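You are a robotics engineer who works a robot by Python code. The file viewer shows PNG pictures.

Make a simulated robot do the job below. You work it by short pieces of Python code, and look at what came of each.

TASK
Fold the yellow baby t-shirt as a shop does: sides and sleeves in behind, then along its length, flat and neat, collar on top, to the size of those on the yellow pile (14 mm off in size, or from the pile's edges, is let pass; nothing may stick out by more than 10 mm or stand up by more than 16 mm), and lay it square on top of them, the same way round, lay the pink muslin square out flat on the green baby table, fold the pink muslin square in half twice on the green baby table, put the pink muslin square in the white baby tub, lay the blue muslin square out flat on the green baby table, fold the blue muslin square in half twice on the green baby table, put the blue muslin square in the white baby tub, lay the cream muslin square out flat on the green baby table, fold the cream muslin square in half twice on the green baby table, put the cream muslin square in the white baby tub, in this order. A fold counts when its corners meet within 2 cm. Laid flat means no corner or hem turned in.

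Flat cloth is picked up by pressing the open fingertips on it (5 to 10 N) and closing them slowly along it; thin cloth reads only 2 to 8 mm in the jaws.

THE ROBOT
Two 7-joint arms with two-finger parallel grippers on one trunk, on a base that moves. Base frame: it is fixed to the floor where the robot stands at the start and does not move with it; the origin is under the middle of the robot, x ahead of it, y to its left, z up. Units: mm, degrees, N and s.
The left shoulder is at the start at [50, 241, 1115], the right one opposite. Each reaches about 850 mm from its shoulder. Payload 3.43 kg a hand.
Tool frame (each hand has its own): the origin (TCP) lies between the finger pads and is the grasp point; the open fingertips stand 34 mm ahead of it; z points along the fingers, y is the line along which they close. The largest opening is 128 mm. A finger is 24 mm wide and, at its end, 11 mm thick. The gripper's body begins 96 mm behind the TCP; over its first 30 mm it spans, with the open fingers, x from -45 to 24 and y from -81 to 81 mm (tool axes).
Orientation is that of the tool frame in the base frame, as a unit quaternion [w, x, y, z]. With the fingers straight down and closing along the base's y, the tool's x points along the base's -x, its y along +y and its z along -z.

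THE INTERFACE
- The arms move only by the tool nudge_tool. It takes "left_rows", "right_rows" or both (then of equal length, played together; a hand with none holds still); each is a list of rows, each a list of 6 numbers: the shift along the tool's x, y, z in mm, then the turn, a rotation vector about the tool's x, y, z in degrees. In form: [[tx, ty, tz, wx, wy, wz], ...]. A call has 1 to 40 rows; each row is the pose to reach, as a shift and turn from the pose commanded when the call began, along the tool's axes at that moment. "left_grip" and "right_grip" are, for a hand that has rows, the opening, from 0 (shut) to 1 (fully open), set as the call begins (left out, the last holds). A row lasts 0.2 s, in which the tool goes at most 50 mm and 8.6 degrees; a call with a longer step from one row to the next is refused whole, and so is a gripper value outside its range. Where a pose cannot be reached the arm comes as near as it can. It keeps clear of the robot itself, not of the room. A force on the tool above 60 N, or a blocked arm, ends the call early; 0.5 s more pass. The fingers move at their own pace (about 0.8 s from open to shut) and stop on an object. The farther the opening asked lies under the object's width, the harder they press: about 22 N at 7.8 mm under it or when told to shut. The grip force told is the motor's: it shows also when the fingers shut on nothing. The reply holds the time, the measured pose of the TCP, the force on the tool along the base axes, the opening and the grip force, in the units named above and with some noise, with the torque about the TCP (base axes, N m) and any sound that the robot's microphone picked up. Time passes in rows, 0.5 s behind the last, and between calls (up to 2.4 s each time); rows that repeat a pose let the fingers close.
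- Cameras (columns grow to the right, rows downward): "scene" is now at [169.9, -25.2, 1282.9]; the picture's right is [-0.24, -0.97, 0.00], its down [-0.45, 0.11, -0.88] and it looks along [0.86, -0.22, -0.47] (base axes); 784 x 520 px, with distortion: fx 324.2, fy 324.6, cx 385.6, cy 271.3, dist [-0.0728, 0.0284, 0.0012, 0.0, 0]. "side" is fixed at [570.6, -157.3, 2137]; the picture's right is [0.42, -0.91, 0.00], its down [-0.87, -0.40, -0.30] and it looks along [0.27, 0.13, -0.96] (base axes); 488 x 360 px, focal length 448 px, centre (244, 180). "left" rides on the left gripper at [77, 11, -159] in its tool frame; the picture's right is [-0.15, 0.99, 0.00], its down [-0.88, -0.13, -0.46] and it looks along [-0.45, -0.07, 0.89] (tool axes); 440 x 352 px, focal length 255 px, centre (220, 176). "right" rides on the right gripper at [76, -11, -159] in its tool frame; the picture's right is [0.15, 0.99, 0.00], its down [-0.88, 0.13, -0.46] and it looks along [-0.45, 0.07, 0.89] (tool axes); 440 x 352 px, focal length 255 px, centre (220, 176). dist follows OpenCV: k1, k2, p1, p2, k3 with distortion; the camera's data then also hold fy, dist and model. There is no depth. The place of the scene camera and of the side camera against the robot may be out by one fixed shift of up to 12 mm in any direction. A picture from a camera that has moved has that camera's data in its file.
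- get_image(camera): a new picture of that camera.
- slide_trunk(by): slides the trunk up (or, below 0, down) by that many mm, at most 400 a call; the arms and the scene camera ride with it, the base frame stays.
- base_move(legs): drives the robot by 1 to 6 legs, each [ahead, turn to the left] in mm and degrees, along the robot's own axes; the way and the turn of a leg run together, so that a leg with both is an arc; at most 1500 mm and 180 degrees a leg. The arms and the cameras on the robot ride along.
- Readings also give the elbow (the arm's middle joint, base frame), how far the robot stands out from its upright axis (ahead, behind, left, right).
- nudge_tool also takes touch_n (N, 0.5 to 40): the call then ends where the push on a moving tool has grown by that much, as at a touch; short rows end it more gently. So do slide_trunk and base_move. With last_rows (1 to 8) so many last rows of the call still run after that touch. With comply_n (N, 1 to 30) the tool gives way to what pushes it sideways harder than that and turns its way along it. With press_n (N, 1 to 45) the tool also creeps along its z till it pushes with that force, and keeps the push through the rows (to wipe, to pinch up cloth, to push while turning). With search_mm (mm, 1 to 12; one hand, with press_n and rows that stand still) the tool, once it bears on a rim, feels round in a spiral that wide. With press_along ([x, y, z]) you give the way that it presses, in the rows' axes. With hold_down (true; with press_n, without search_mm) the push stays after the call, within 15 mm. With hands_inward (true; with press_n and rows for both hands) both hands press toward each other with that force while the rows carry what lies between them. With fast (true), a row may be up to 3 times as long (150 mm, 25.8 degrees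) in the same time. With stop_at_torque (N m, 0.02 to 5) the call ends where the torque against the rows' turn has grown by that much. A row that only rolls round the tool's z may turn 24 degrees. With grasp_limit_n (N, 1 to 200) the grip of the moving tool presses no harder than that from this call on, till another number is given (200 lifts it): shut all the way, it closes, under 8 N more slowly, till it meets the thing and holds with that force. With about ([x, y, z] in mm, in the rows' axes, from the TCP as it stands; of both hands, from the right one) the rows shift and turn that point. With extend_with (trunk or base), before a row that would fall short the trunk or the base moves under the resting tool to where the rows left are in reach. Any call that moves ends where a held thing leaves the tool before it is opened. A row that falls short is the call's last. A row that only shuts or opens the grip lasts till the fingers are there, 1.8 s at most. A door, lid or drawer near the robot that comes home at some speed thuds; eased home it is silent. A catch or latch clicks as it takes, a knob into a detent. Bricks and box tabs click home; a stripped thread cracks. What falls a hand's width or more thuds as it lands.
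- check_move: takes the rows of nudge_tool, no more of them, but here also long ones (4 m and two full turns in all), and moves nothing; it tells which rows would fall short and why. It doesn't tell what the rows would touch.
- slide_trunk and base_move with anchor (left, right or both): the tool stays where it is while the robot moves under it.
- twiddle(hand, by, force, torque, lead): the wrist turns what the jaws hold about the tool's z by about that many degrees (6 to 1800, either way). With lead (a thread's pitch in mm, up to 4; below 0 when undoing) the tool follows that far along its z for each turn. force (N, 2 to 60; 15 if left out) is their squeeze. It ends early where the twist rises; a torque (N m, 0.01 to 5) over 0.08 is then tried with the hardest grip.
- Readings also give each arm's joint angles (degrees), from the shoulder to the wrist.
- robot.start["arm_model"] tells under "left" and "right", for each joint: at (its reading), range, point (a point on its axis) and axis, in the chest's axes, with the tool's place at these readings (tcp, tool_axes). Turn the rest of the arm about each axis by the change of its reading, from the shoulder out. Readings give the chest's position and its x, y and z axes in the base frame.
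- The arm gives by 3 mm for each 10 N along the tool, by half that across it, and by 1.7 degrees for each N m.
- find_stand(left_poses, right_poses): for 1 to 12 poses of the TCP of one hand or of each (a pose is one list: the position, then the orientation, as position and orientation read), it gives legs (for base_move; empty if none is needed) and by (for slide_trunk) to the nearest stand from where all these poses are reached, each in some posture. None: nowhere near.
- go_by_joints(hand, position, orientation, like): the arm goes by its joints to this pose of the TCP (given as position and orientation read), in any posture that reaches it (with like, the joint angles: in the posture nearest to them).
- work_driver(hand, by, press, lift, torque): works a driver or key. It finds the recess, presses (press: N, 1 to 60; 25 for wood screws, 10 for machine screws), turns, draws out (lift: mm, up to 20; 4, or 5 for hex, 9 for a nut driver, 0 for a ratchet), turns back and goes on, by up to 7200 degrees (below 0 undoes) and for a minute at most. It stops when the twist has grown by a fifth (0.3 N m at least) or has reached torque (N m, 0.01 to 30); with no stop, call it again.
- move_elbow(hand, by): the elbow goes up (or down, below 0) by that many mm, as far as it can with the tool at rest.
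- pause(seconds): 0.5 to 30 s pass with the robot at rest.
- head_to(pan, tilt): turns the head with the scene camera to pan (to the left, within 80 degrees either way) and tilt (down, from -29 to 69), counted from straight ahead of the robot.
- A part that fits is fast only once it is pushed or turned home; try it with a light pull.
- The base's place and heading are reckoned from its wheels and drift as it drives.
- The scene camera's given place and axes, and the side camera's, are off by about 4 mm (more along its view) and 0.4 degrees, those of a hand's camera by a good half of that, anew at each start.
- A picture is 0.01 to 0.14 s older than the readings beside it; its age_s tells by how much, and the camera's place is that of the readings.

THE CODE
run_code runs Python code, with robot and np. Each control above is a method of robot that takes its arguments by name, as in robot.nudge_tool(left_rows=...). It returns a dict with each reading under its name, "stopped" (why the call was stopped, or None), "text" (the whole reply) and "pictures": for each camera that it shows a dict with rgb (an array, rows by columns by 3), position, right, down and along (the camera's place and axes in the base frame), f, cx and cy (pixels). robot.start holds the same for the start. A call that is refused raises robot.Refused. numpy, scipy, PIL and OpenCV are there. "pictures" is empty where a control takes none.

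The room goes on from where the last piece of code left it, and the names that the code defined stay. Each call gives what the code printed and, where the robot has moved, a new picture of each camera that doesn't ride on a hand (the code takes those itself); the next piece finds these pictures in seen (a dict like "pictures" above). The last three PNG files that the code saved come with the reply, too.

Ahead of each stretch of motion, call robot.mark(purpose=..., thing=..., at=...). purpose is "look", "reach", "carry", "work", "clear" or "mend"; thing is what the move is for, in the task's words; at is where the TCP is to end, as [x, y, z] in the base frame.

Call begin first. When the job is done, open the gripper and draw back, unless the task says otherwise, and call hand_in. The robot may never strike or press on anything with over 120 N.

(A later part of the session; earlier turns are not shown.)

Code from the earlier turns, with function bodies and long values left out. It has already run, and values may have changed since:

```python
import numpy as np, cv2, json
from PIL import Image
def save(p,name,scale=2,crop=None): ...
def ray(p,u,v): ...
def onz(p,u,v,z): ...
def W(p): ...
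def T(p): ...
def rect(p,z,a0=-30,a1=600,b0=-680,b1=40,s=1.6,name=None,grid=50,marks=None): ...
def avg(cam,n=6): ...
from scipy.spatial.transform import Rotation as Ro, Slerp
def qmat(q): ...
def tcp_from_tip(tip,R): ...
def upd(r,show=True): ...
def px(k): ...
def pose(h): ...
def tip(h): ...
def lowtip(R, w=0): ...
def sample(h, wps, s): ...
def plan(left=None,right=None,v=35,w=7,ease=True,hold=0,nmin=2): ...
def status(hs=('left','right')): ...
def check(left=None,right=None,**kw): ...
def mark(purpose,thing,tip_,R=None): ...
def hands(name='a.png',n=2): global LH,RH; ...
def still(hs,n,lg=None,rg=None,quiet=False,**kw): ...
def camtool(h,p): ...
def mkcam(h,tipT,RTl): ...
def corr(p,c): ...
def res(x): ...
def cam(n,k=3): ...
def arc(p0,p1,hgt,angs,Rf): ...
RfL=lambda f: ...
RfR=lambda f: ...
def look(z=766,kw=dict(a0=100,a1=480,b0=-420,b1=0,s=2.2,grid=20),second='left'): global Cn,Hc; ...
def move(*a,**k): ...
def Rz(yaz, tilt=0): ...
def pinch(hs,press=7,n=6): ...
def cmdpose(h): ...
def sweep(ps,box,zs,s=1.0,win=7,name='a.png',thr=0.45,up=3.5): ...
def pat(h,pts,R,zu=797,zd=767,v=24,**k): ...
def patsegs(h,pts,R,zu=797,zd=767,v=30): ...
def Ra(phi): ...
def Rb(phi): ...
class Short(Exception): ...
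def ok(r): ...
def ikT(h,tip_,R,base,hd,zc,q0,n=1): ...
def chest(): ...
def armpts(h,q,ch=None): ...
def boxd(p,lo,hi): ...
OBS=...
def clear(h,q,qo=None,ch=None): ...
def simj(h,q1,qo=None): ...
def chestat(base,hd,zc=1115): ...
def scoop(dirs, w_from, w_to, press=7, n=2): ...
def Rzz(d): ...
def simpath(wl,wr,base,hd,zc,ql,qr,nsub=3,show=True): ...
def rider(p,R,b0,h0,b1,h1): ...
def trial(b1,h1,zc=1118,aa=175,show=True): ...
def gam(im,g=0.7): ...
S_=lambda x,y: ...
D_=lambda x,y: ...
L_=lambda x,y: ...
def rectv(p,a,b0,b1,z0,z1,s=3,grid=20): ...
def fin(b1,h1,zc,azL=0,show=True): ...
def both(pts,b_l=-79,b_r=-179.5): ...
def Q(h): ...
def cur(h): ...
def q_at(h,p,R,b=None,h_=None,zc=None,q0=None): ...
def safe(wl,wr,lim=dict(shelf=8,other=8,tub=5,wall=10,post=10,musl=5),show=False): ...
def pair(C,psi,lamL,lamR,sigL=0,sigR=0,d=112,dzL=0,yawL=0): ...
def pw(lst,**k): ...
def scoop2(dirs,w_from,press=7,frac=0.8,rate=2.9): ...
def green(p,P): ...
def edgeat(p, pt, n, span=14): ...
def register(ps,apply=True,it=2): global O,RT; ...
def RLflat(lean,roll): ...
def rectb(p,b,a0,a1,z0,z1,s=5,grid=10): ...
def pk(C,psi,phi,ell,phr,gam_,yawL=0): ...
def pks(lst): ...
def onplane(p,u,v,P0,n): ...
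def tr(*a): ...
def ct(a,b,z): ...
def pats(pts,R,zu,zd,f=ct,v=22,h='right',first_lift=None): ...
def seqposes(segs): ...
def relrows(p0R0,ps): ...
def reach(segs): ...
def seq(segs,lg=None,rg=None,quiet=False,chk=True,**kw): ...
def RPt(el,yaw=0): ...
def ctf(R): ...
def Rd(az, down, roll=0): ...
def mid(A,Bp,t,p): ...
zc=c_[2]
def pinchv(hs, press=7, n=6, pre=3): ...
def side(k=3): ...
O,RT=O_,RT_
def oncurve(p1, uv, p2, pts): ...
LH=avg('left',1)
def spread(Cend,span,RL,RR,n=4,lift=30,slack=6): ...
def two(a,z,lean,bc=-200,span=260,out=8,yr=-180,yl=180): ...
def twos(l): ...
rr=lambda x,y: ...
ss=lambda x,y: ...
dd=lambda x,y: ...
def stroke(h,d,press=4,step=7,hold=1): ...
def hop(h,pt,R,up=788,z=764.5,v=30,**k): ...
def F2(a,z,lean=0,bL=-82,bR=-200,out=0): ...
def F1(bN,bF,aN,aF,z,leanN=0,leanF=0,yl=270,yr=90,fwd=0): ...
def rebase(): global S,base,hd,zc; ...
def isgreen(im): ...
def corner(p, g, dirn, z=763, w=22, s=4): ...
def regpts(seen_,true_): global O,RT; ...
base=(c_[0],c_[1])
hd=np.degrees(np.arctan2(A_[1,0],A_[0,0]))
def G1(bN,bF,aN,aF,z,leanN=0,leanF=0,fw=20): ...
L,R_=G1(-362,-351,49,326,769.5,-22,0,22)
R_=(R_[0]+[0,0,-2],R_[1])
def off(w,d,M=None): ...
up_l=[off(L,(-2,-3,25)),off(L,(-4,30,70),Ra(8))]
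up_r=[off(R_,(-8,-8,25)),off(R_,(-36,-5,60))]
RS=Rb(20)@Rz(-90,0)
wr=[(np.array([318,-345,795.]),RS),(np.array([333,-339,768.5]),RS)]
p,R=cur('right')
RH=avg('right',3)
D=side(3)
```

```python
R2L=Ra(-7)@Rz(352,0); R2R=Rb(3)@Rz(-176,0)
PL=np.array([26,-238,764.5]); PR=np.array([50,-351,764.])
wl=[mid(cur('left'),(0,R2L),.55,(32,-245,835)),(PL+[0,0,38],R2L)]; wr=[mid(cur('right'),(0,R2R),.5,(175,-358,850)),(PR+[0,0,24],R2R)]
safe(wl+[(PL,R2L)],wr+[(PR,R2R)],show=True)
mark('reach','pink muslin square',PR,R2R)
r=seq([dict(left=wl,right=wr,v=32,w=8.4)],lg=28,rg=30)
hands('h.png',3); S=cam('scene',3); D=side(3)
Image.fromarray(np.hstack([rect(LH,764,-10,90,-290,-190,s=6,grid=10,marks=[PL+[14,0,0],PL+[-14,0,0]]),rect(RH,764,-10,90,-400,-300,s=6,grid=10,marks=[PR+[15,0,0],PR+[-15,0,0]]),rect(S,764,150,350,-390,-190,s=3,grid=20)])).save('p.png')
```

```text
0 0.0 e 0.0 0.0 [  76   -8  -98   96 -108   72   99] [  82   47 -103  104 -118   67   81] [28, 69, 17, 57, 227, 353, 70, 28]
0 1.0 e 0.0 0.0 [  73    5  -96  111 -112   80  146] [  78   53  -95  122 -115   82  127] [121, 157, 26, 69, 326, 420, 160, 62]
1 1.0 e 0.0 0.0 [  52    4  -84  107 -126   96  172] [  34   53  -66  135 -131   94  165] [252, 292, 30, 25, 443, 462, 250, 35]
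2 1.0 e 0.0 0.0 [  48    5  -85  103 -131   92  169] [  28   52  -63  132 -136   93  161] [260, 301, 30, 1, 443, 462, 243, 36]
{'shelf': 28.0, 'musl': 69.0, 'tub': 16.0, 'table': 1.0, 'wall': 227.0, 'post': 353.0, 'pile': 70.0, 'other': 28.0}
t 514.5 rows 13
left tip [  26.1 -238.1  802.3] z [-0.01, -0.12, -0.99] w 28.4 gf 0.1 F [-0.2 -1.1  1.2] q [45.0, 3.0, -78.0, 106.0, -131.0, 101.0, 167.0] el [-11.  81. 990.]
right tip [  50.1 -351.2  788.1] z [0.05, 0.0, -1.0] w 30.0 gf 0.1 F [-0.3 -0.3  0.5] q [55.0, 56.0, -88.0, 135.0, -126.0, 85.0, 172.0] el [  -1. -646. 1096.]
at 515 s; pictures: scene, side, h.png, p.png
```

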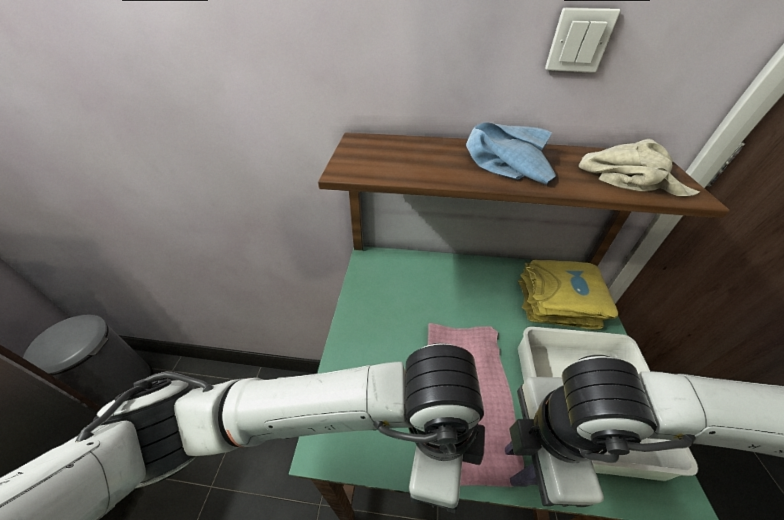

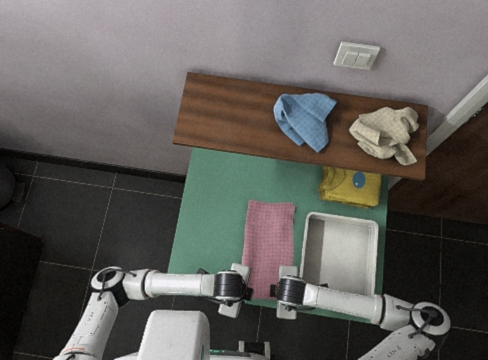

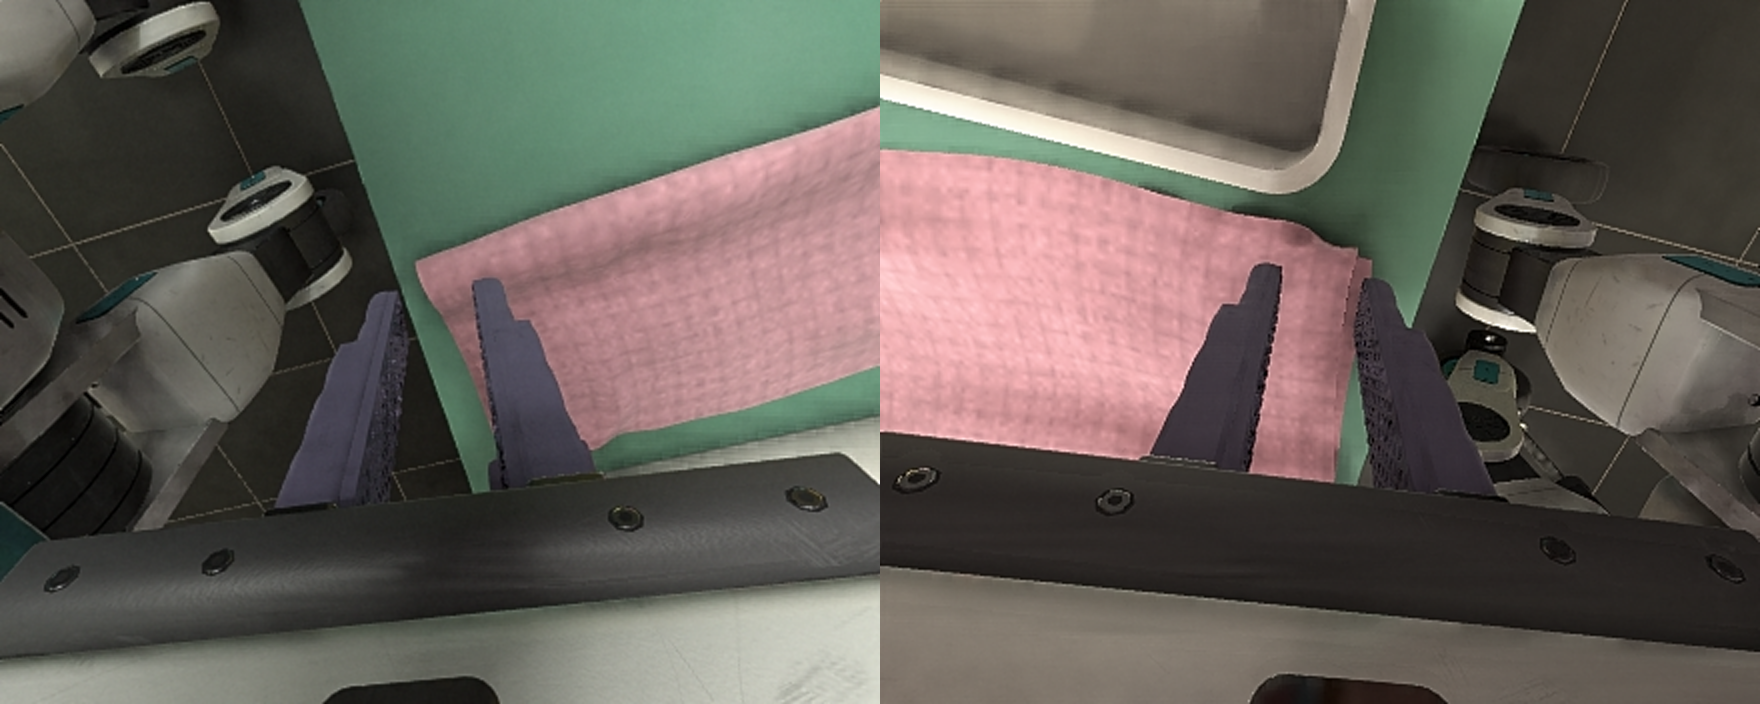

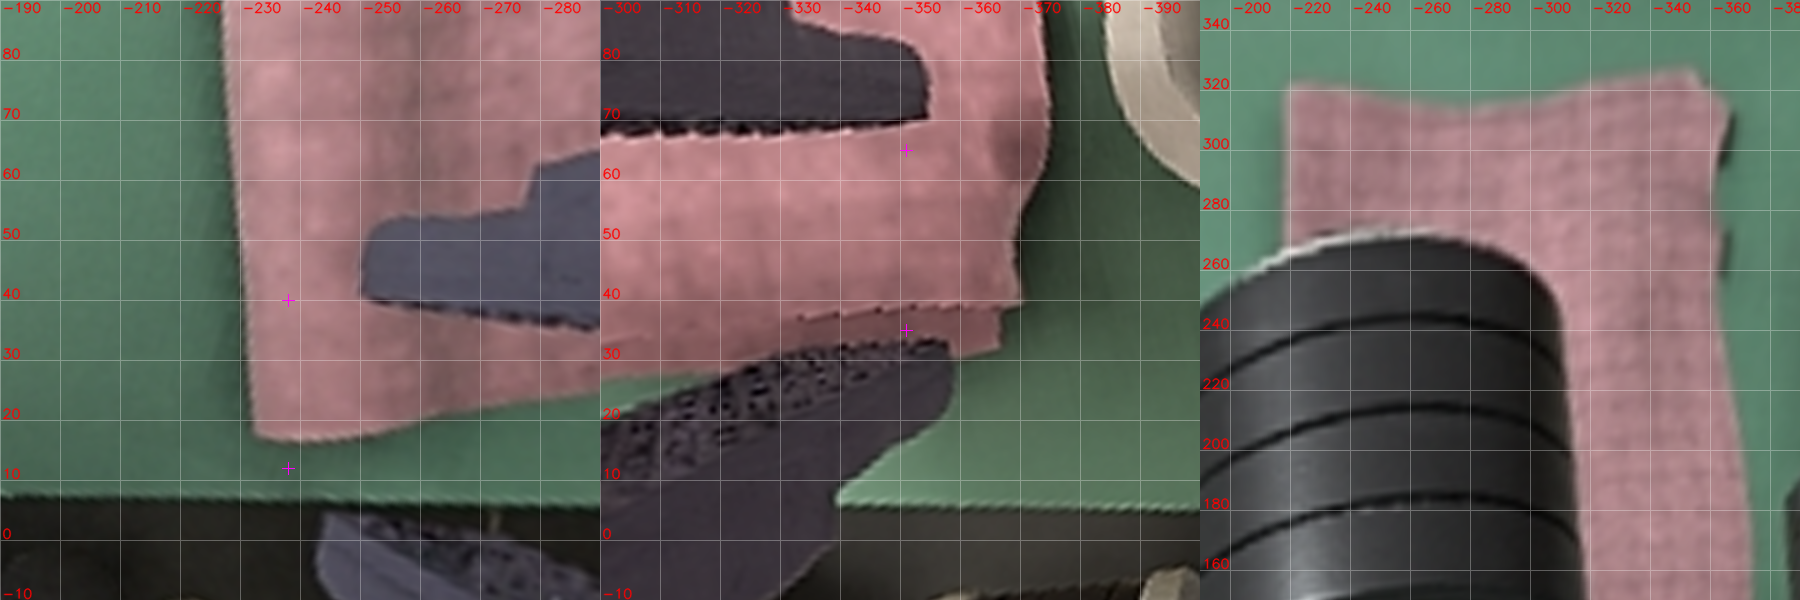

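```python
PL=np.array([26.5,-240,765]); PR=np.array([52.3,-353,764.5])
r=seq([dict(left=[(PL+[0,0,14],R2L),(PL,R2L)],right=[(PR+[0,0,9],R2R),(PR,R2R)],v=13)],quiet=True)
R0=avg('right',2)
pinchv(['left','right'],n=7)
hands('h.png',2); S=cam('scene',3); save(S,'s.png',8,(420,420,560,510))
```

```text
pressed [([27.2, -240.0, 762.3], 7.1), ([52.7, -352.3, 762.4], 9.1)]
t 523.1
left tip [  28.1 -239.7  764.7] z [0.0, -0.12, -0.99] w 2.0 gf 22.3 F [2.6 0.7 7. ] q [43.0, 4.0, -80.0, 103.0, -135.0, 96.0, 165.0] el [-22.  84. 980.]
right tip [  51.3 -351.8  761.8] z [0.05, 0.0, -1.0] w 1.6 gf 1.1 F [-1.1 -0.7  6.1] q [52.0, 55.0, -89.0, 131.0, -130.0, 81.0, 171.0] el [  -6. -645. 1086.]
at 523 s; pictures: scene, side, h.png, s.png
```

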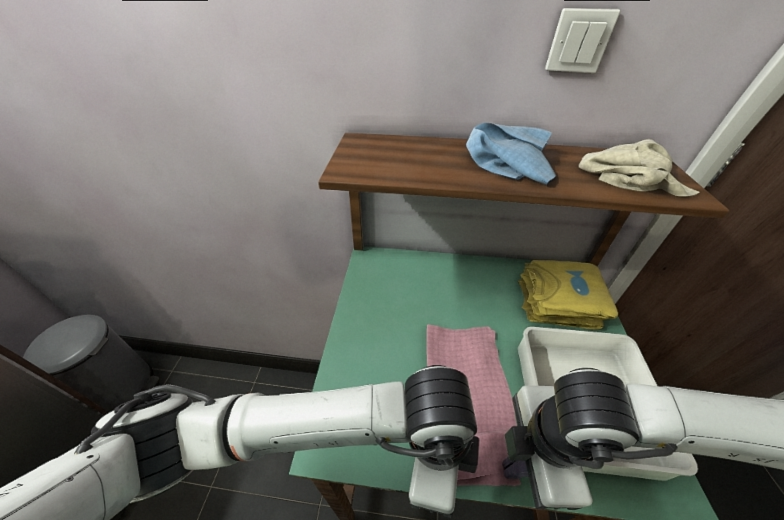

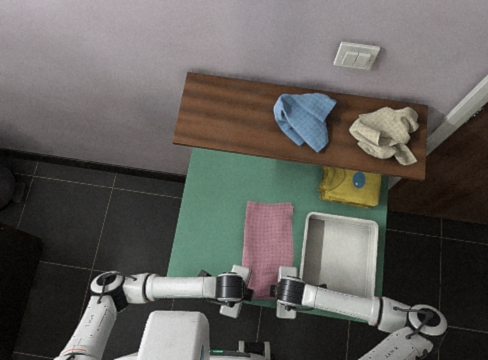

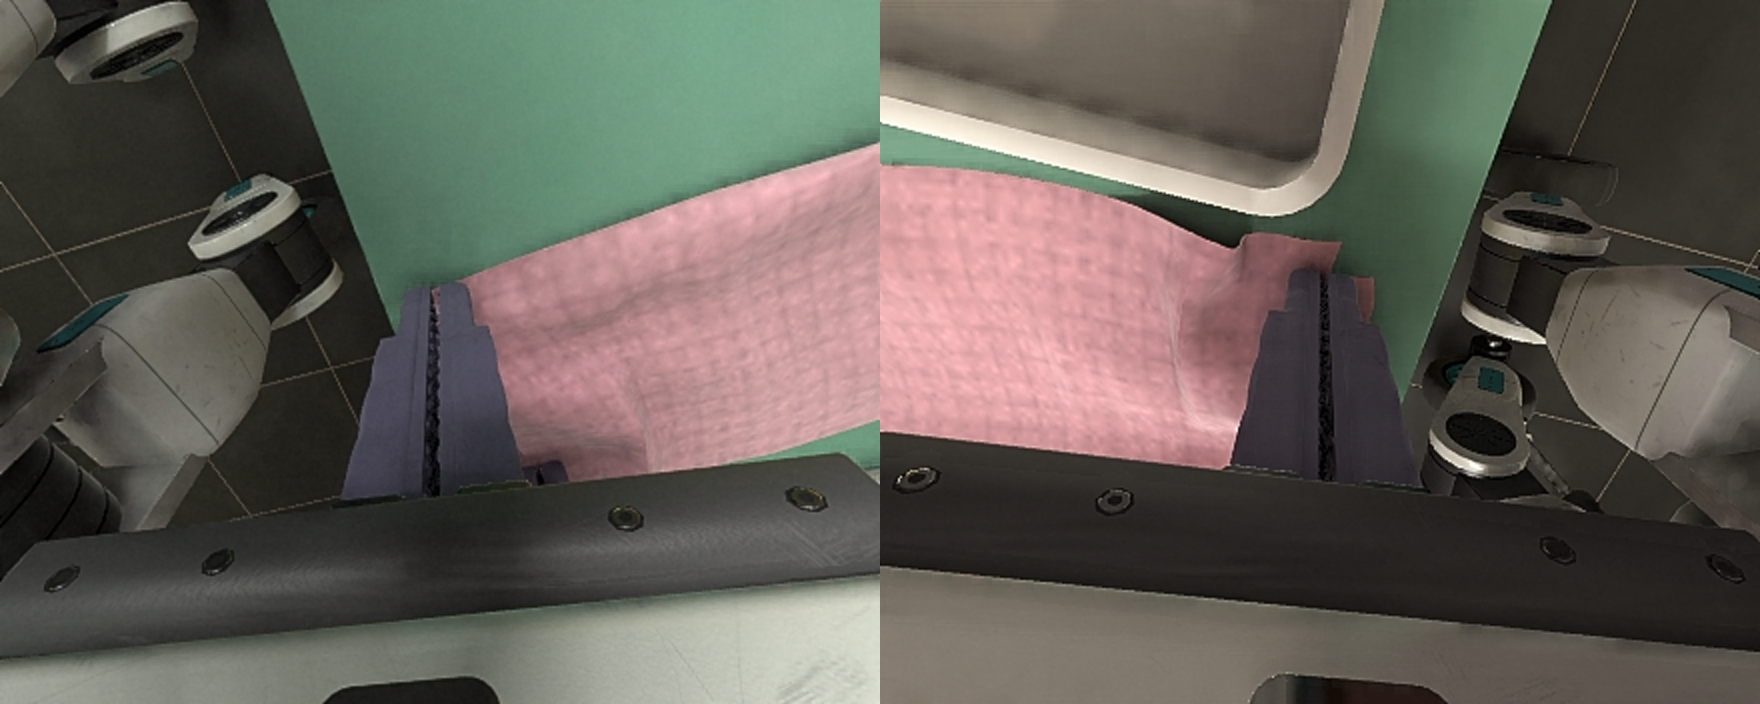

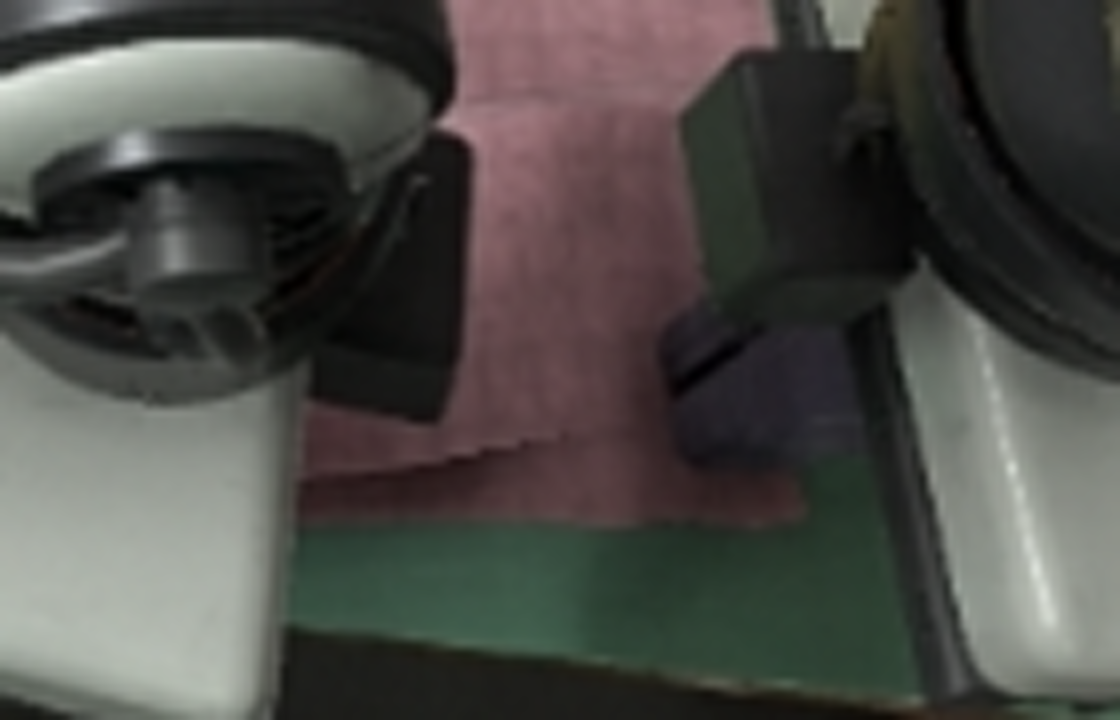

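```python
import inspect
print(status() if callable(status) else status)
```

```text
left tip [  28.1 -239.7  764.7] z [0.0, -0.12, -0.99] w 2.0 gf 22.3 F [2.6 0.7 7. ] q [43.0, 4.0, -80.0, 103.0, -135.0, 96.0, 165.0] el [-22.  84. 980.]
right tip [  51.3 -351.8  761.8] z [0.05, 0.0, -1.0] w 1.6 gf 1.1 F [-1.1 -0.7  6.1] q [52.0, 55.0, -89.0, 131.0, -130.0, 81.0, 171.0] el [  -6. -645. 1086.]
None
at 523 s; pictures: none, as the robot has not moved
```

```python
S=cam('scene',3); save(S,'s.png',2)
hands('a.png',2)
SD=side(3)
im1=rect(SD,765,-60,420,-520,-100,2.0); im2=rect(S,765,-60,420,-520,-100,2.0)
Image.fromarray(np.hstack([im1,im2])).save('b.png')
```

```text
at 523 s; pictures: s.png, a.png, b.png
```

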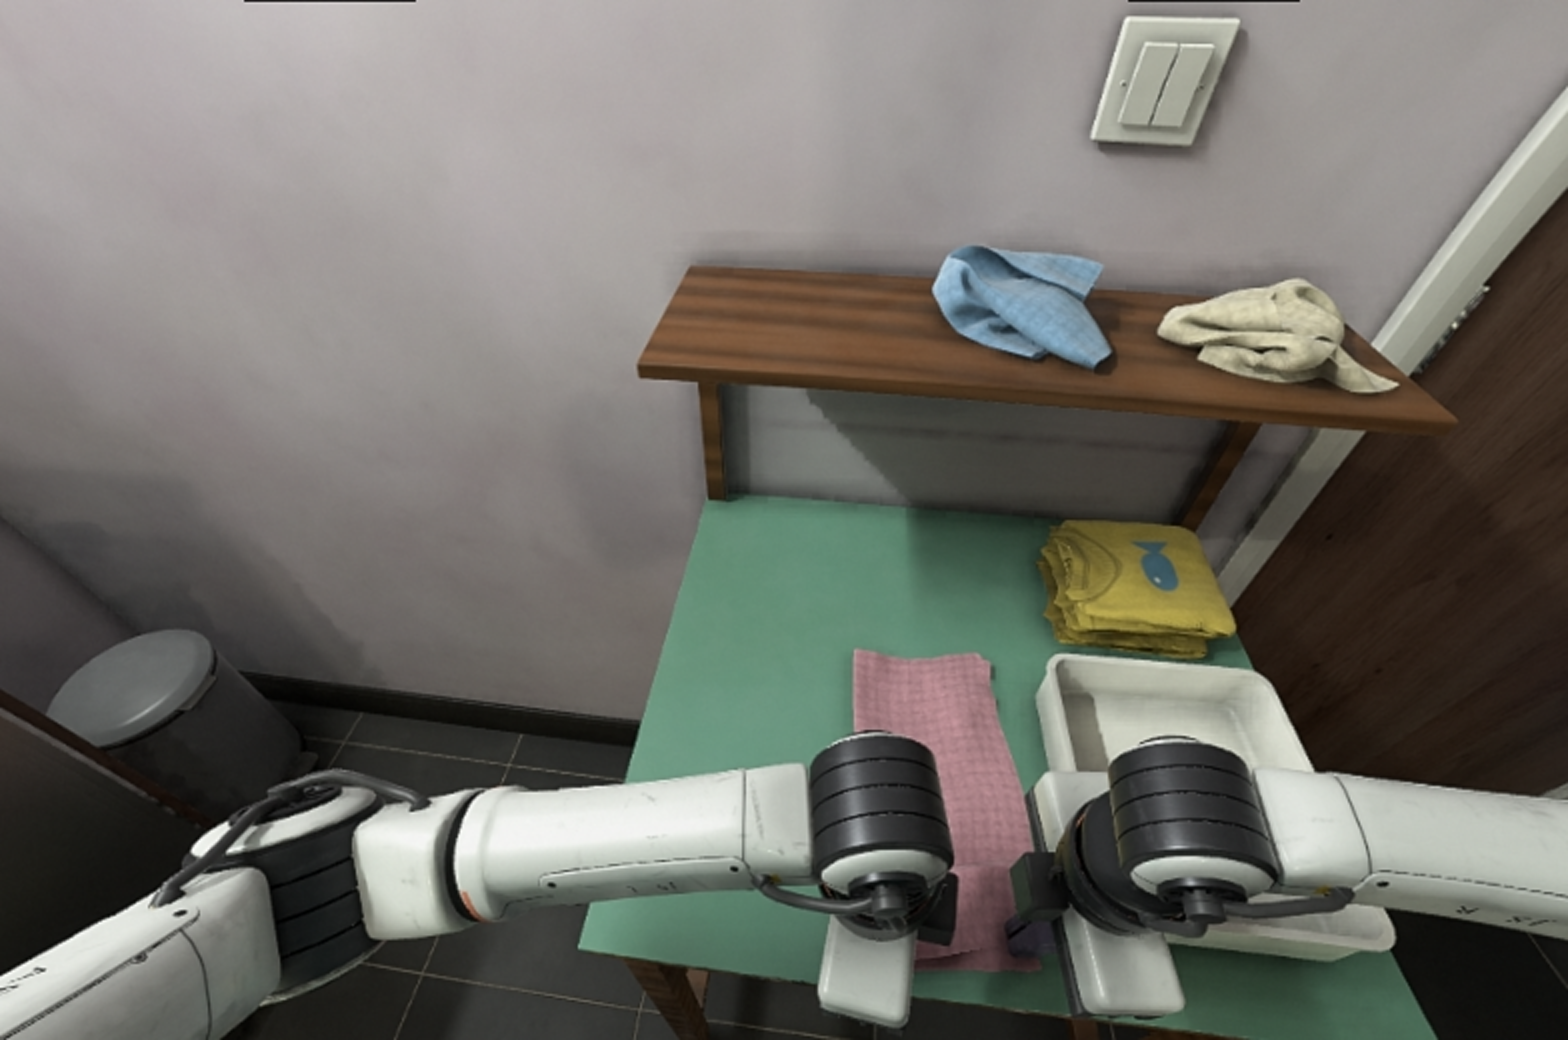

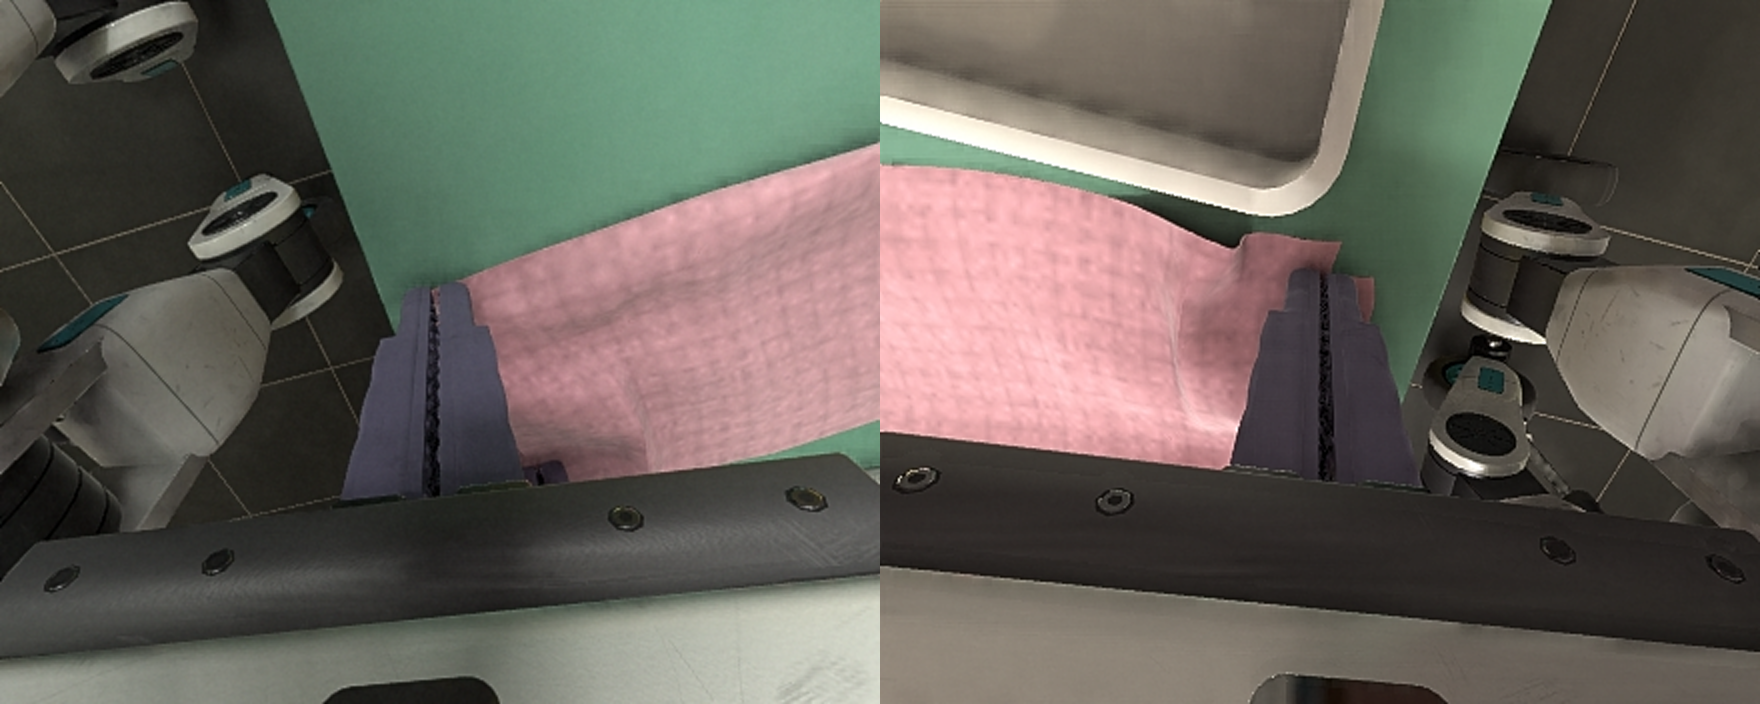

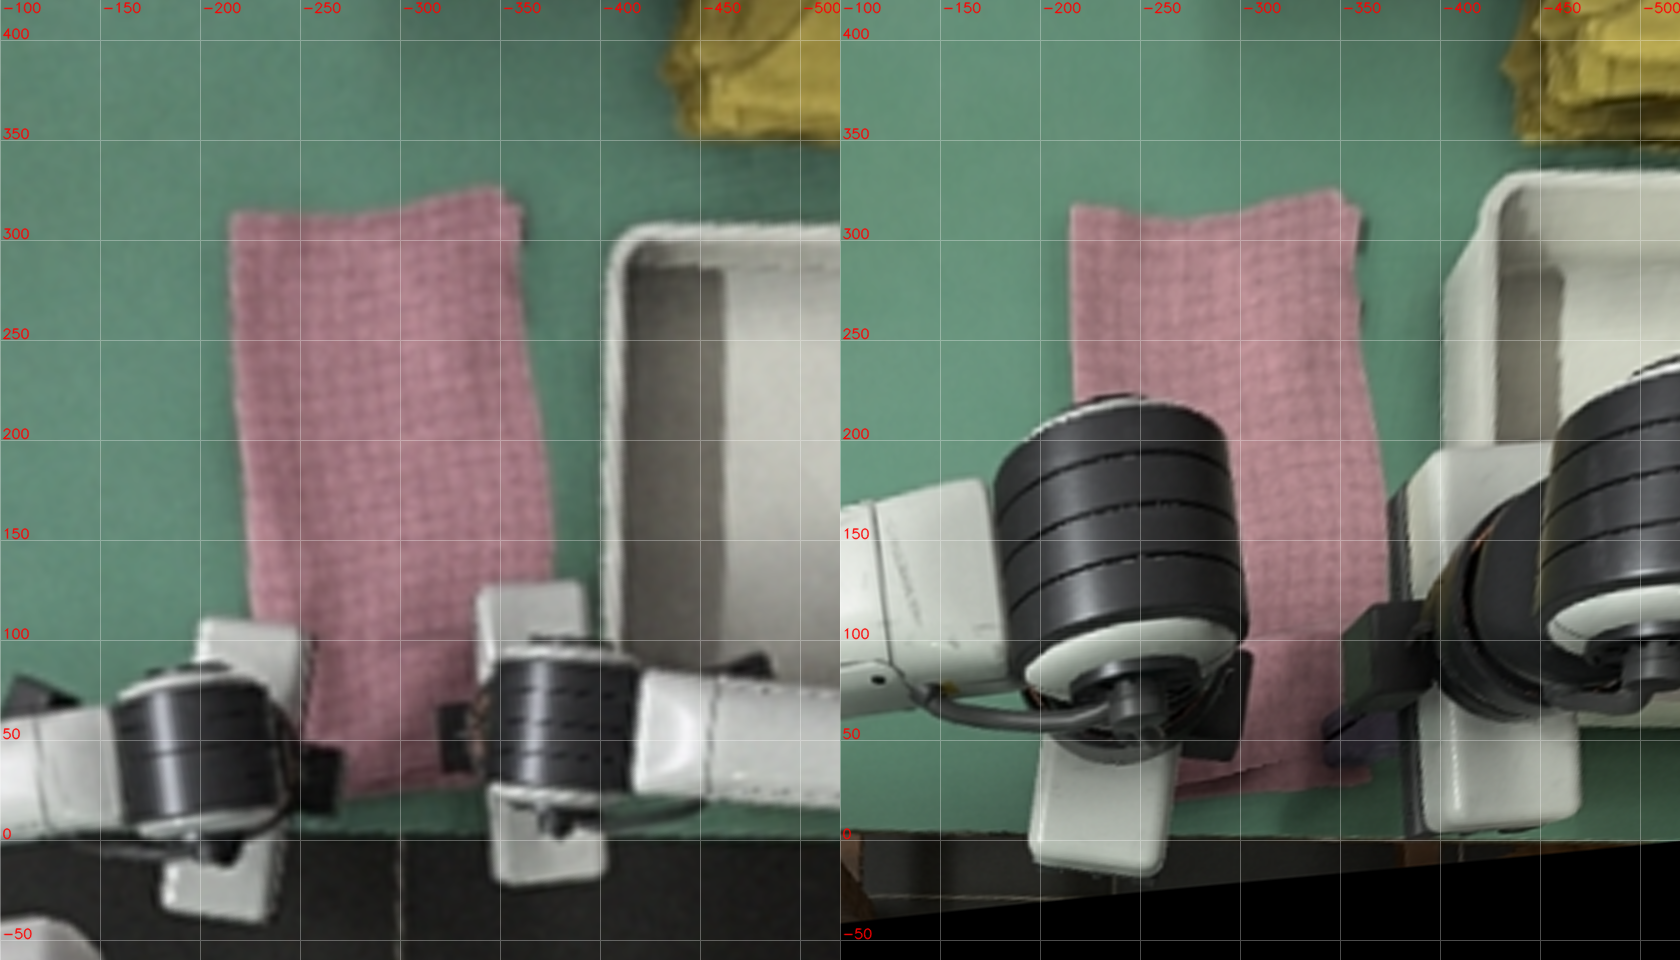

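```python
LH=avg('left',4);RH=avg('right',4)
a=cv2.resize(LH['rgb'][110:260,150:350],None,fx=4.5,fy=4.5,interpolation=cv2.INTER_CUBIC)
b=cv2.resize(RH['rgb'][90:240,100:300],None,fx=4.5,fy=4.5,interpolation=cv2.INTER_CUBIC)
Image.fromarray(np.hstack([a,b])).save('a.png')
save(S,'s.png',8,(430,420,560,510))
```

```text
at 523 s; pictures: a.png, s.png
```

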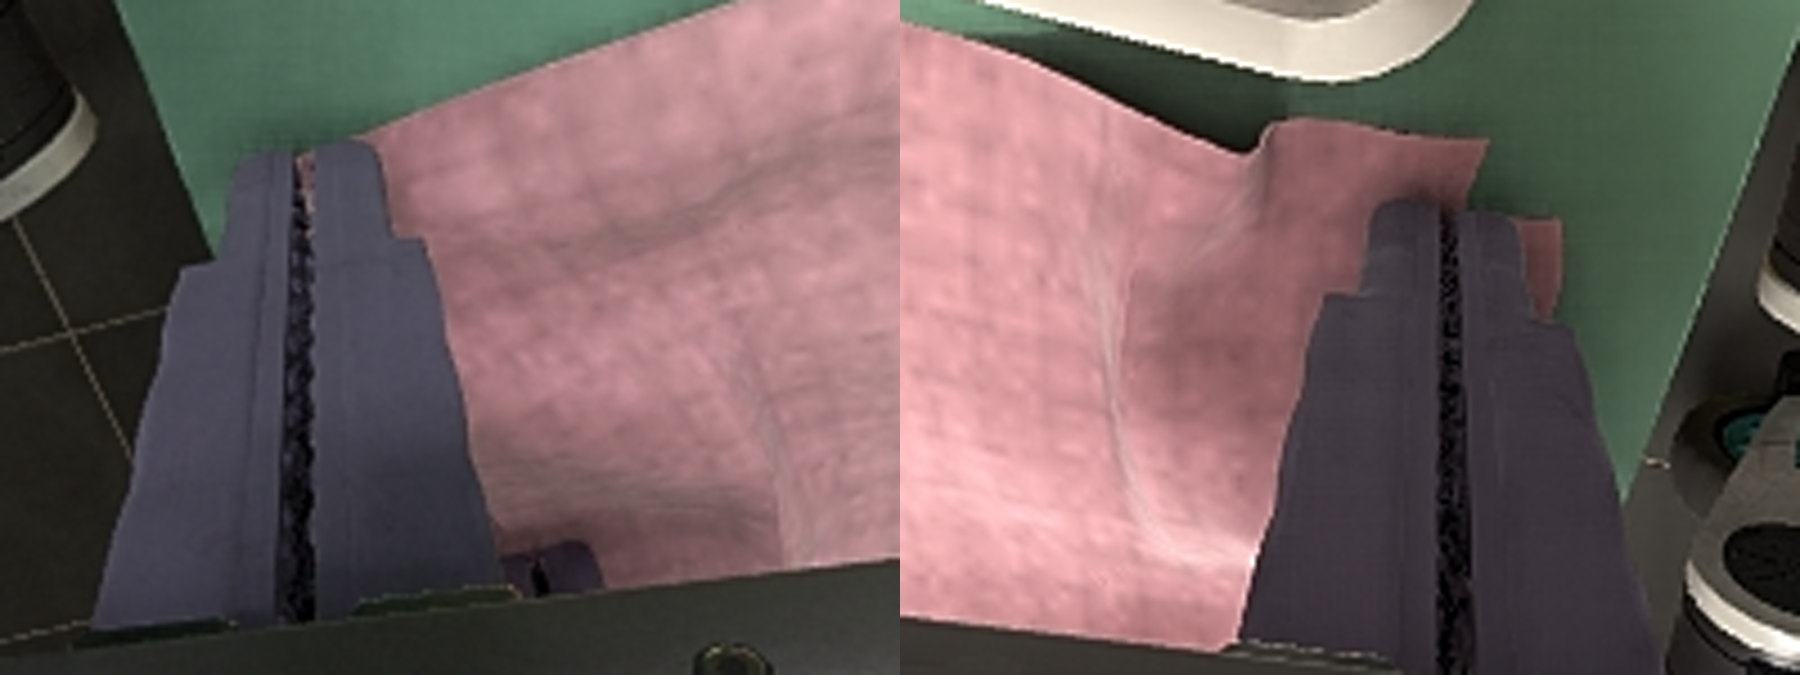

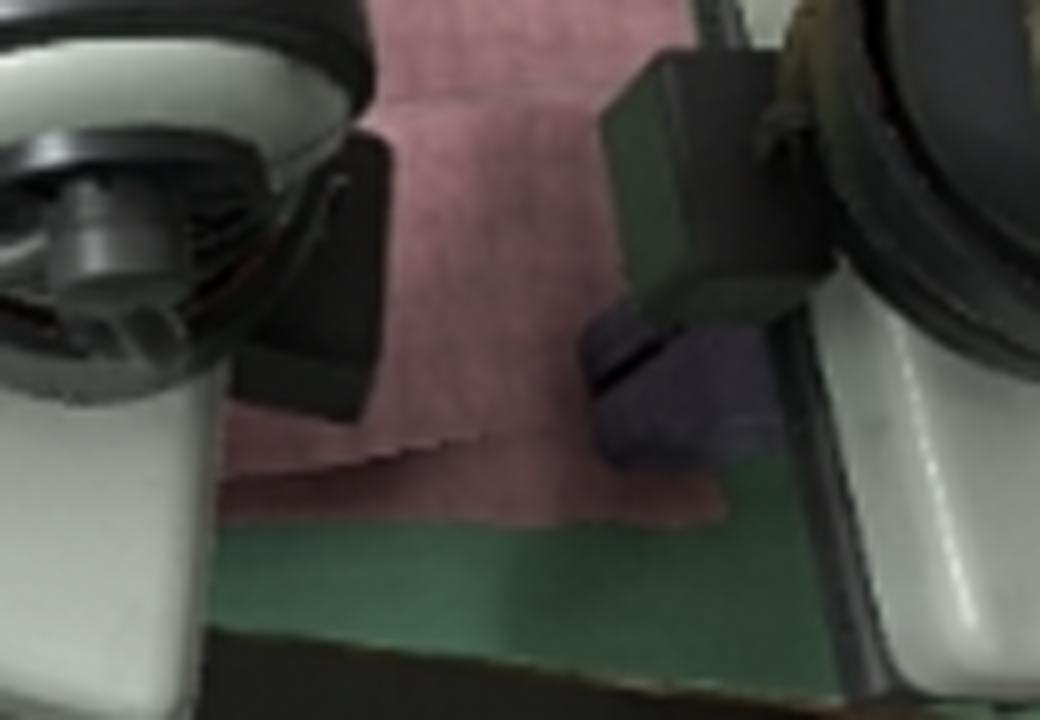

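```python
def px(p,u,v,z): return T(onz(p,(u,v),z)) 
```

```text
at 523 s; pictures: none, as the robot has not moved
```

```python
def R_(u,v): return (100+(u-900)/4.5, 90+v/4.5)
for nm,(u,v),z in [('top corner',(1488,140),766),('low corner',(1562,219),763),('low hem',(1560,300),763),('top hem',(1468,200),765),('edge',(1275,120),766)]:
    print(nm,T(onz(RH,*R_(u,v),z)).round(1))
for nm,(u,v),z in [('low corner',(724,515),763),('low hem mid',(480,523),763),('low hem left',(220,522),763),('top hem left',(220,478),768),('top hem mid',(480,435),765)]:
    print(nm,T(onz(S,430+u/8,420+v/8,z)).round(1))
# finger outline in tool frame (plane x=12)
pr,Rr=pose('right')
for (u,v) in [(1372,205),(1362,292),(1323,296),(1295,400),(1240,640),(1442,205),(1440,600),(1520,222),(1532,320),(1572,328)]:
    o,d=ray(RH,*R_(u,v)); o=Rr.T@(T(o)-pr); d=Rr.T@(RT.T@d); print((u,v),(o+d*(12-o[0])/d[0]).round(1))
im=rect(RH,764,0,130,-400,-270,6,grid=10); Image.fromarray(im).save('a.png')
print(base,hd,zc,chest())
```

```text
top corner [  49.8 -379.   766. ]
low corner [  33.7 -367.6  763. ]
low hem [  30.  -352.7  763. ]
top hem [  50.6 -367.7  765. ]
edge [  85.4 -374.   766. ]
low corner [  30.3 -365.8  763. ]
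low hem mid [  24.7 -318.2  763. ]
low hem left [  20.2 -268.1  763. ]
top hem left [  26.6 -267.5  768. ]
top hem mid [  39.5 -319.3  765. ]
(1372, 205) [ 12.  -14.7  32.4]
(1362, 292) [ 12.  -14.1  -7. ]
(1323, 296) [ 12.  -19.4 -10.4]
(1295, 400) [ 12.  -19.8 -42. ]
(1240, 640) [ 12.  -19.6 -84.9]
(1442, 205) [12.  -2.3 37.9]
(1440, 600) [ 12.   -2.7 -76.3]
(1520, 222) [12.  11.7 34.7]
(1532, 320) [12.  10.8 -8.7]
(1572, 328) [12.  16.5 -9.6]
(np.float64(-257.88979891084284), np.float64(-185.01010705556845)) 6.230493849274549 1205.5999999999997 (array([-258.2, -184.8, 1205.2]), array([[ 1. , -0.1, -0. ],
       [ 0.1,  1. ,  0. ],
       [ 0. , -0. ,  1. ]]))
at 523 s; pictures: a.png
```

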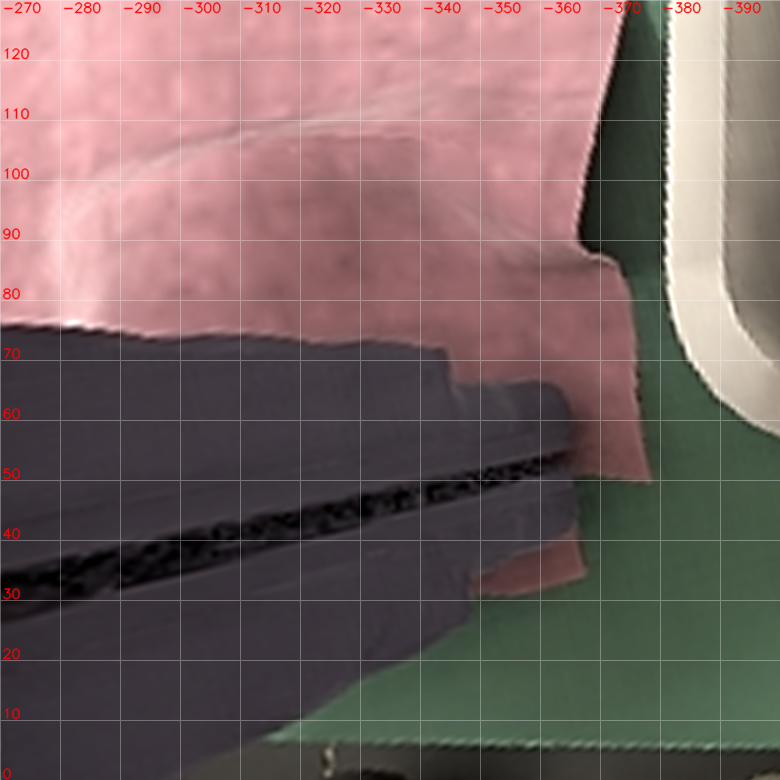

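```python
def HR(a,b,z,pitch=12,yaw=0,roll=0):   # right hand nearly level, camera outward; point = middle between the fingertips
    return (np.array([a,b,z],float),Rzz(yaw)@Rb(90-pitch)@Rz(-180,0)@Rzz(roll))
L0=cur('left'); R0=cur('right')
L1=(np.array([42,-255,830.]),L0[1])
for yaw in (0,20,35):
  print('yaw',yaw)
  wl=[L0,L0,L1,L1,L1,L1,L1]
  wr=[R0,off(R0,(-18,10,25)),mid(R0,HR(0,0,0,12,yaw),.5,(0,-330,805)),HR(-10,-295,795,12,yaw),HR(50,-295,795,12,yaw),HR(52,-345,795,12,yaw),HR(52,-345,775,12,yaw)]
  simpath(wl,wr,base,hd,zc,Q('left'),Q('right'))
print(OBS)
print(robot.start['arm_model']['right'])
```

```text
yaw 0
0 0.0 e 0.0 0.0 [  48    5  -85  103 -131   92  169] [  33   53  -69  131 -134   90  164] [259, 299, 30, 0, 442, 461, 240, 35]
0 1.0 e 0.0 0.0 [  48    5  -85  103 -131   92  169] [  31   51  -65  137 -133   97  166] [268, 308, 40, 1, 457, 461, 267, 27]
1 0.33 e 0.0 8.1 [  53    3  -86  103 -126   92  171] [  24   50  -70  144 -155  100  172] [261, 304, 46, 21, 453, 458, 303, 21]
1 0.67 e 0.0 42.3 [  55    2  -84  104 -124   94  172] [  23   46  -73  144 -164  103  172] [250, 293, 54, 19, 448, 452, 304, 16]
1 1.0 e 0.0 86.8 [  56    1  -82  104 -122   97  172] [  26   44  -76  144 -164  105  172] [241, 282, 61, 24, 443, 448, 303, 6]
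2 0.33 e 0.0 127.6 [  56    1  -82  104 -122   97  172] [  30   43  -80  144 -164  104  172] [241, 282, 73, 28, 443, 448, 302, 1]
2 0.67 e 0.0 169.6 [  56    1  -82  104 -122   97  172] [  34   42  -84  144 -164  105  172] [241, 282, 82, 34, 443, 448, 301, -11]
2 1.0 e 0.0 211.6 [  56    1  -82  104 -122   97  172] [  40   39  -89  144 -164  106  172] [241, 282, 92, 43, 443, 448, 303, -20]
3 0.33 e 0.0 204.6 [  56    1  -82  104 -122   97  172] [  40   42  -87  144 -164  103  172] [241, 282, 87, 45, 443, 448, 288, -24]
3 0.67 e 0.0 197.9 [  56    1  -82  104 -122   97  172] [  41   45  -86  144 -164   99  172] [241, 282, 83, 49, 443, 448, 273, -20]
3 1.0 e 0.0 191.6 [  56    1  -82  104 -122   97  172] [  42   46  -86  143 -164   96  172] [241, 282, 81, 51, 443, 448, 259, -13]
4 0.33 e 0.0 191.2 [  56    1  -82  104 -122   97  172] [  40   51  -84  144 -164   93  172] [241, 282, 65, 49, 441, 448, 249, 1]
4 0.67 e 0.0 190.8 [  56    1  -82  104 -122   97  172] [  38   55  -82  144 -164   89  172] [241, 282, 49, 44, 438, 448, 239, 14]
4 1.0 e 0.0 190.4 [  56    1  -82  104 -122   97  172] [  35   60  -79  144 -164   84  172] [241, 282, 33, 40, 435, 448, 230, 31]
5 0.33 e 0.0 191.8 [  56    1  -82  104 -122   97  172] [  34   61  -79  144 -164   82  172] [241, 282, 31, 37, 438, 448, 232, 33]
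5 0.67 e 0.0 193.4 [  56    1  -82  104 -122   97  172] [  33   62  -78  144 -164   81  172] [241, 282, 30, 35, 441, 448, 234, 35]
5 1.0 e 0.0 195.1 [  56    1  -82  104 -122   97  172] [  33   62  -78  143 -164   80  172] [241, 282, 30, 30, 442, 448, 236, 36]
{'shelf': 241.0, 'musl': 282.0, 'tub': 30.0, 'table': 0.0, 'wall': 435.0, 'post': 448.0, 'pile': 230.0, 'other': -24.0}
yaw 20
0 0.0 e 0.0 0.0 [  48    5  -85  103 -131   92  169] [  33   53  -69  131 -134   90  164] [259, 299, 30, 0, 442, 461, 240, 35]
0 1.0 e 0.0 0.0 [  48    5  -85  103 -131   92  169] [  31   51  -65  137 -133   97  166] [268, 308, 40, 1, 457, 461, 267, 27]
1 0.33 e 0.0 11.0 [  53    3  -86  103 -126   92  171] [  30   54  -75  144 -152   93  172] [261, 304, 47, 19, 453, 458, 299, 24]
1 0.67 e 0.0 43.8 [  55    2  -84  104 -124   94  172] [  28   53  -80  144 -164   90  172] [250, 293, 58, 8, 448, 452, 302, 21]
1 1.0 e 0.0 85.3 [  56    1  -82  104 -122   97  172] [  34   56  -87  144 -164   84  172] [241, 282, 66, 8, 443, 448, 300, 23]
2 0.33 e 0.0 122.3 [  56    1  -82  104 -122   97  172] [  41   57  -93  144 -164   78  172] [241, 282, 75, 11, 443, 448, 300, 21]
2 0.67 e 0.0 161.5 [  56    1  -82  104 -122   97  172] [  47   56  -99  144 -164   76  172] [241, 282, 86, 16, 443, 448, 302, 13]
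2 1.0 e 0.0 0.0 [  56    1  -82  104 -122   97  172] [ -53   33  -38  114 -124  -44   36] [241, 282, 103, 17, 443, 448, 308, 39]
3 1.0 e 0.0 0.0 [  56    1  -82  104 -122   97  172] [-15  50 -75 116 -91 -65  22] [241, 282, 84, 13, 443, 448, 306, 24]
4 1.0 e 0.0 0.0 [  56    1  -82  104 -122   97  172] [-15  58 -75 117 -93 -67  31] [241, 282, 34, 13, 443, 448, 287, 66]
5 1.0 e 0.0 0.0 [  56    1  -82  104 -122   97  172] [-14  56 -75 112 -94 -66  34] [241, 282, 35, 0, 443, 448, 287, 73]
{'shelf': 241.0, 'musl': 282.0, 'tub': 30.0, 'table': 0.0, 'wall': 442.0, 'post': 448.0, 'pile': 240.0, 'other': 13.0}
yaw 35
0 0.0 e 0.0 0.0 [  48    5  -85  103 -131   92  169] [  33   53  -69  131 -134   90  164] [259, 299, 30, 0, 442, 461, 240, 35]
0 1.0 e 0.0 0.0 [  48    5  -85  103 -131   92  169] [  31   51  -65  137 -133   97  166] [268, 308, 40, 1, 457, 461, 267, 27]
1 0.33 e 0.0 12.1 [  53    3  -86  103 -126   92  171] [  33   57  -77  144 -150   88  170] [261, 304, 48, 18, 453, 458, 295, 28]
1 0.67 e 0.0 43.4 [  55    2  -84  104 -124   94  172] [  35   62  -90  144 -164   75  172] [250, 293, 57, 2, 448, 452, 300, 36]
1 1.0 e 0.0 23.8 [  56    1  -82  104 -122   97  172] [ -65  -20    6  144 -145   47   39] [241, 282, 64, 13, 443, 448, 308, 58]
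2 0.33 e 0.0 7.5 [  56    1  -82  104 -122   97  172] [ -66  -23   12  140 -122   48   16] [241, 282, 74, 21, 443, 448, 308, 45]
2 1.0 e 0.0 0.0 [  56    1  -82  104 -122   97  172] [-64   3   2 116 -49  37 -50] [241, 282, 103, 15, 443, 448, 308, 42]
3 1.0 e 0.0 0.0 [  56    1  -82  104 -122   97  172] [ -51   34  -19  116   22   20 -104] [241, 282, 81, 13, 443, 448, 305, 26]
4 1.0 e 0.0 0.0 [  56    1  -82  104 -122   97  172] [ -36   61  -44  115   64   43 -129] [241, 282, 35, 13, 443, 448, 286, 67]
5 1.0 e 0.0 0.0 [  56    1  -82  104 -122   97  172] [ -17   64  -67  110   71   52 -131] [241, 282, 35, 0, 443, 448, 286, 74]
{'shelf': 241.0, 'musl': 282.0, 'tub': 30.0, 'table': 0.0, 'wall': 442.0, 'post': 448.0, 'pile': 240.0, 'other': 26.0}
{'shelf': ((350, -648, 1048), (560, -6, 1072)), 'musl': ((385, -640, 1070), (560, -255, 1125)), 'tub': ((52, -620, 762), (290, -392, 827)), 'table': ((0, -648, 700), (560, -6, 762)), 'wall': ((555, -3000, 0), (900, 3000, 3000)), 'post': ((530, -45, 762), (560, -6, 1050)), 'pile': ((338, -612, 762), (500, -428, 832))}
{'at': [168.44, 20.16, -143.31, 65.09, -25.58, 115.1, -156.34], 'range': [[-66.0, 170.0], [-23.0, 147.0], [-147.0, 147.0], [2.0, 144.0], [-164.0, 164.0], [-115.0, 115.0], [-172.0, 172.0]], 'point': [[50.0, -176.7, 0.0], [50.0, -241.1, 0.0], [67.5, -273.2, 85.5], [124.9, -336.8, 285.9], [200.9, -312.9, 343.0], [370.1, -238.7, 429.6], [370.1, -238.7, 374.6]], 'axis': [[0.0, -1.0, 0.0], [0.9797, 0.0, -0.2004], [0.1882, -0.3446, 0.9197], [-0.53, 0.7528, 0.3905], [0.8292, 0.3635, 0.4246], [-0.4013, 0.9159, -0.0004], [0.0006, -0.0002, -1.0]], 'slides': [False, False, False, False, False, False, False], 'tcp': [370.2, -238.7, 193.6], 'tool_axes': [[-1.0, -0.0001, -0.0006], [-0.0001, 1.0, -0.0002], [0.0006, -0.0002, -1.0]]}
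at 523 s; pictures: none, as the robot has not moved
```

```python
def quat(R):
    q=Ro.from_matrix(RT@R).as_quat(); return [float(q[3]),float(q[0]),float(q[1]),float(q[2])]
def bpose(w): return [float(x) for x in W(w[0]-34*w[1][:,2])]+quat(w[1])
for pitch in (12,25):
  for yaw in (0,10,20,30):
    ws=[HR(-10,-295,795,pitch,yaw),HR(50,-295,790,pitch,yaw),HR(52,-345,775,pitch,yaw)]
    print(pitch,yaw,robot.find_stand(right_poses=[bpose(w) for w in ws])['text'][:200])
```

```text
12 0 legs: [[0.0, -90.0], [-150.0, 0.0], [0.0, 90.0]]
by: 0.0
12 10 legs: [[0.0, -45.0], [-106.1, 0.0], [0.0, 45.0]]
by: 0.0
12 20 legs: [[0.0, -90.0], [-75.0, 0.0], [0.0, 90.0]]
by: 0.0
12 30 legs: [[0.0, -90.0], [-75.0, 0.0], [0.0, 90.0]]
by: 0.0
25 0 legs: [[0.0, -90.0], [-150.0, 0.0], [0.0, 90.0]]
by: 0.0
25 10 legs: [[0.0, -45.0], [-106.1, 0.0], [0.0, 45.0]]
by: 0.0
25 20 legs: [[0.0, -90.0], [-75.0, 0.0], [0.0, 90.0]]
by: 0.0
25 30 legs: [[-75.0, 0.0]]
by: 0.0
at 523 s; pictures: scene, side
```

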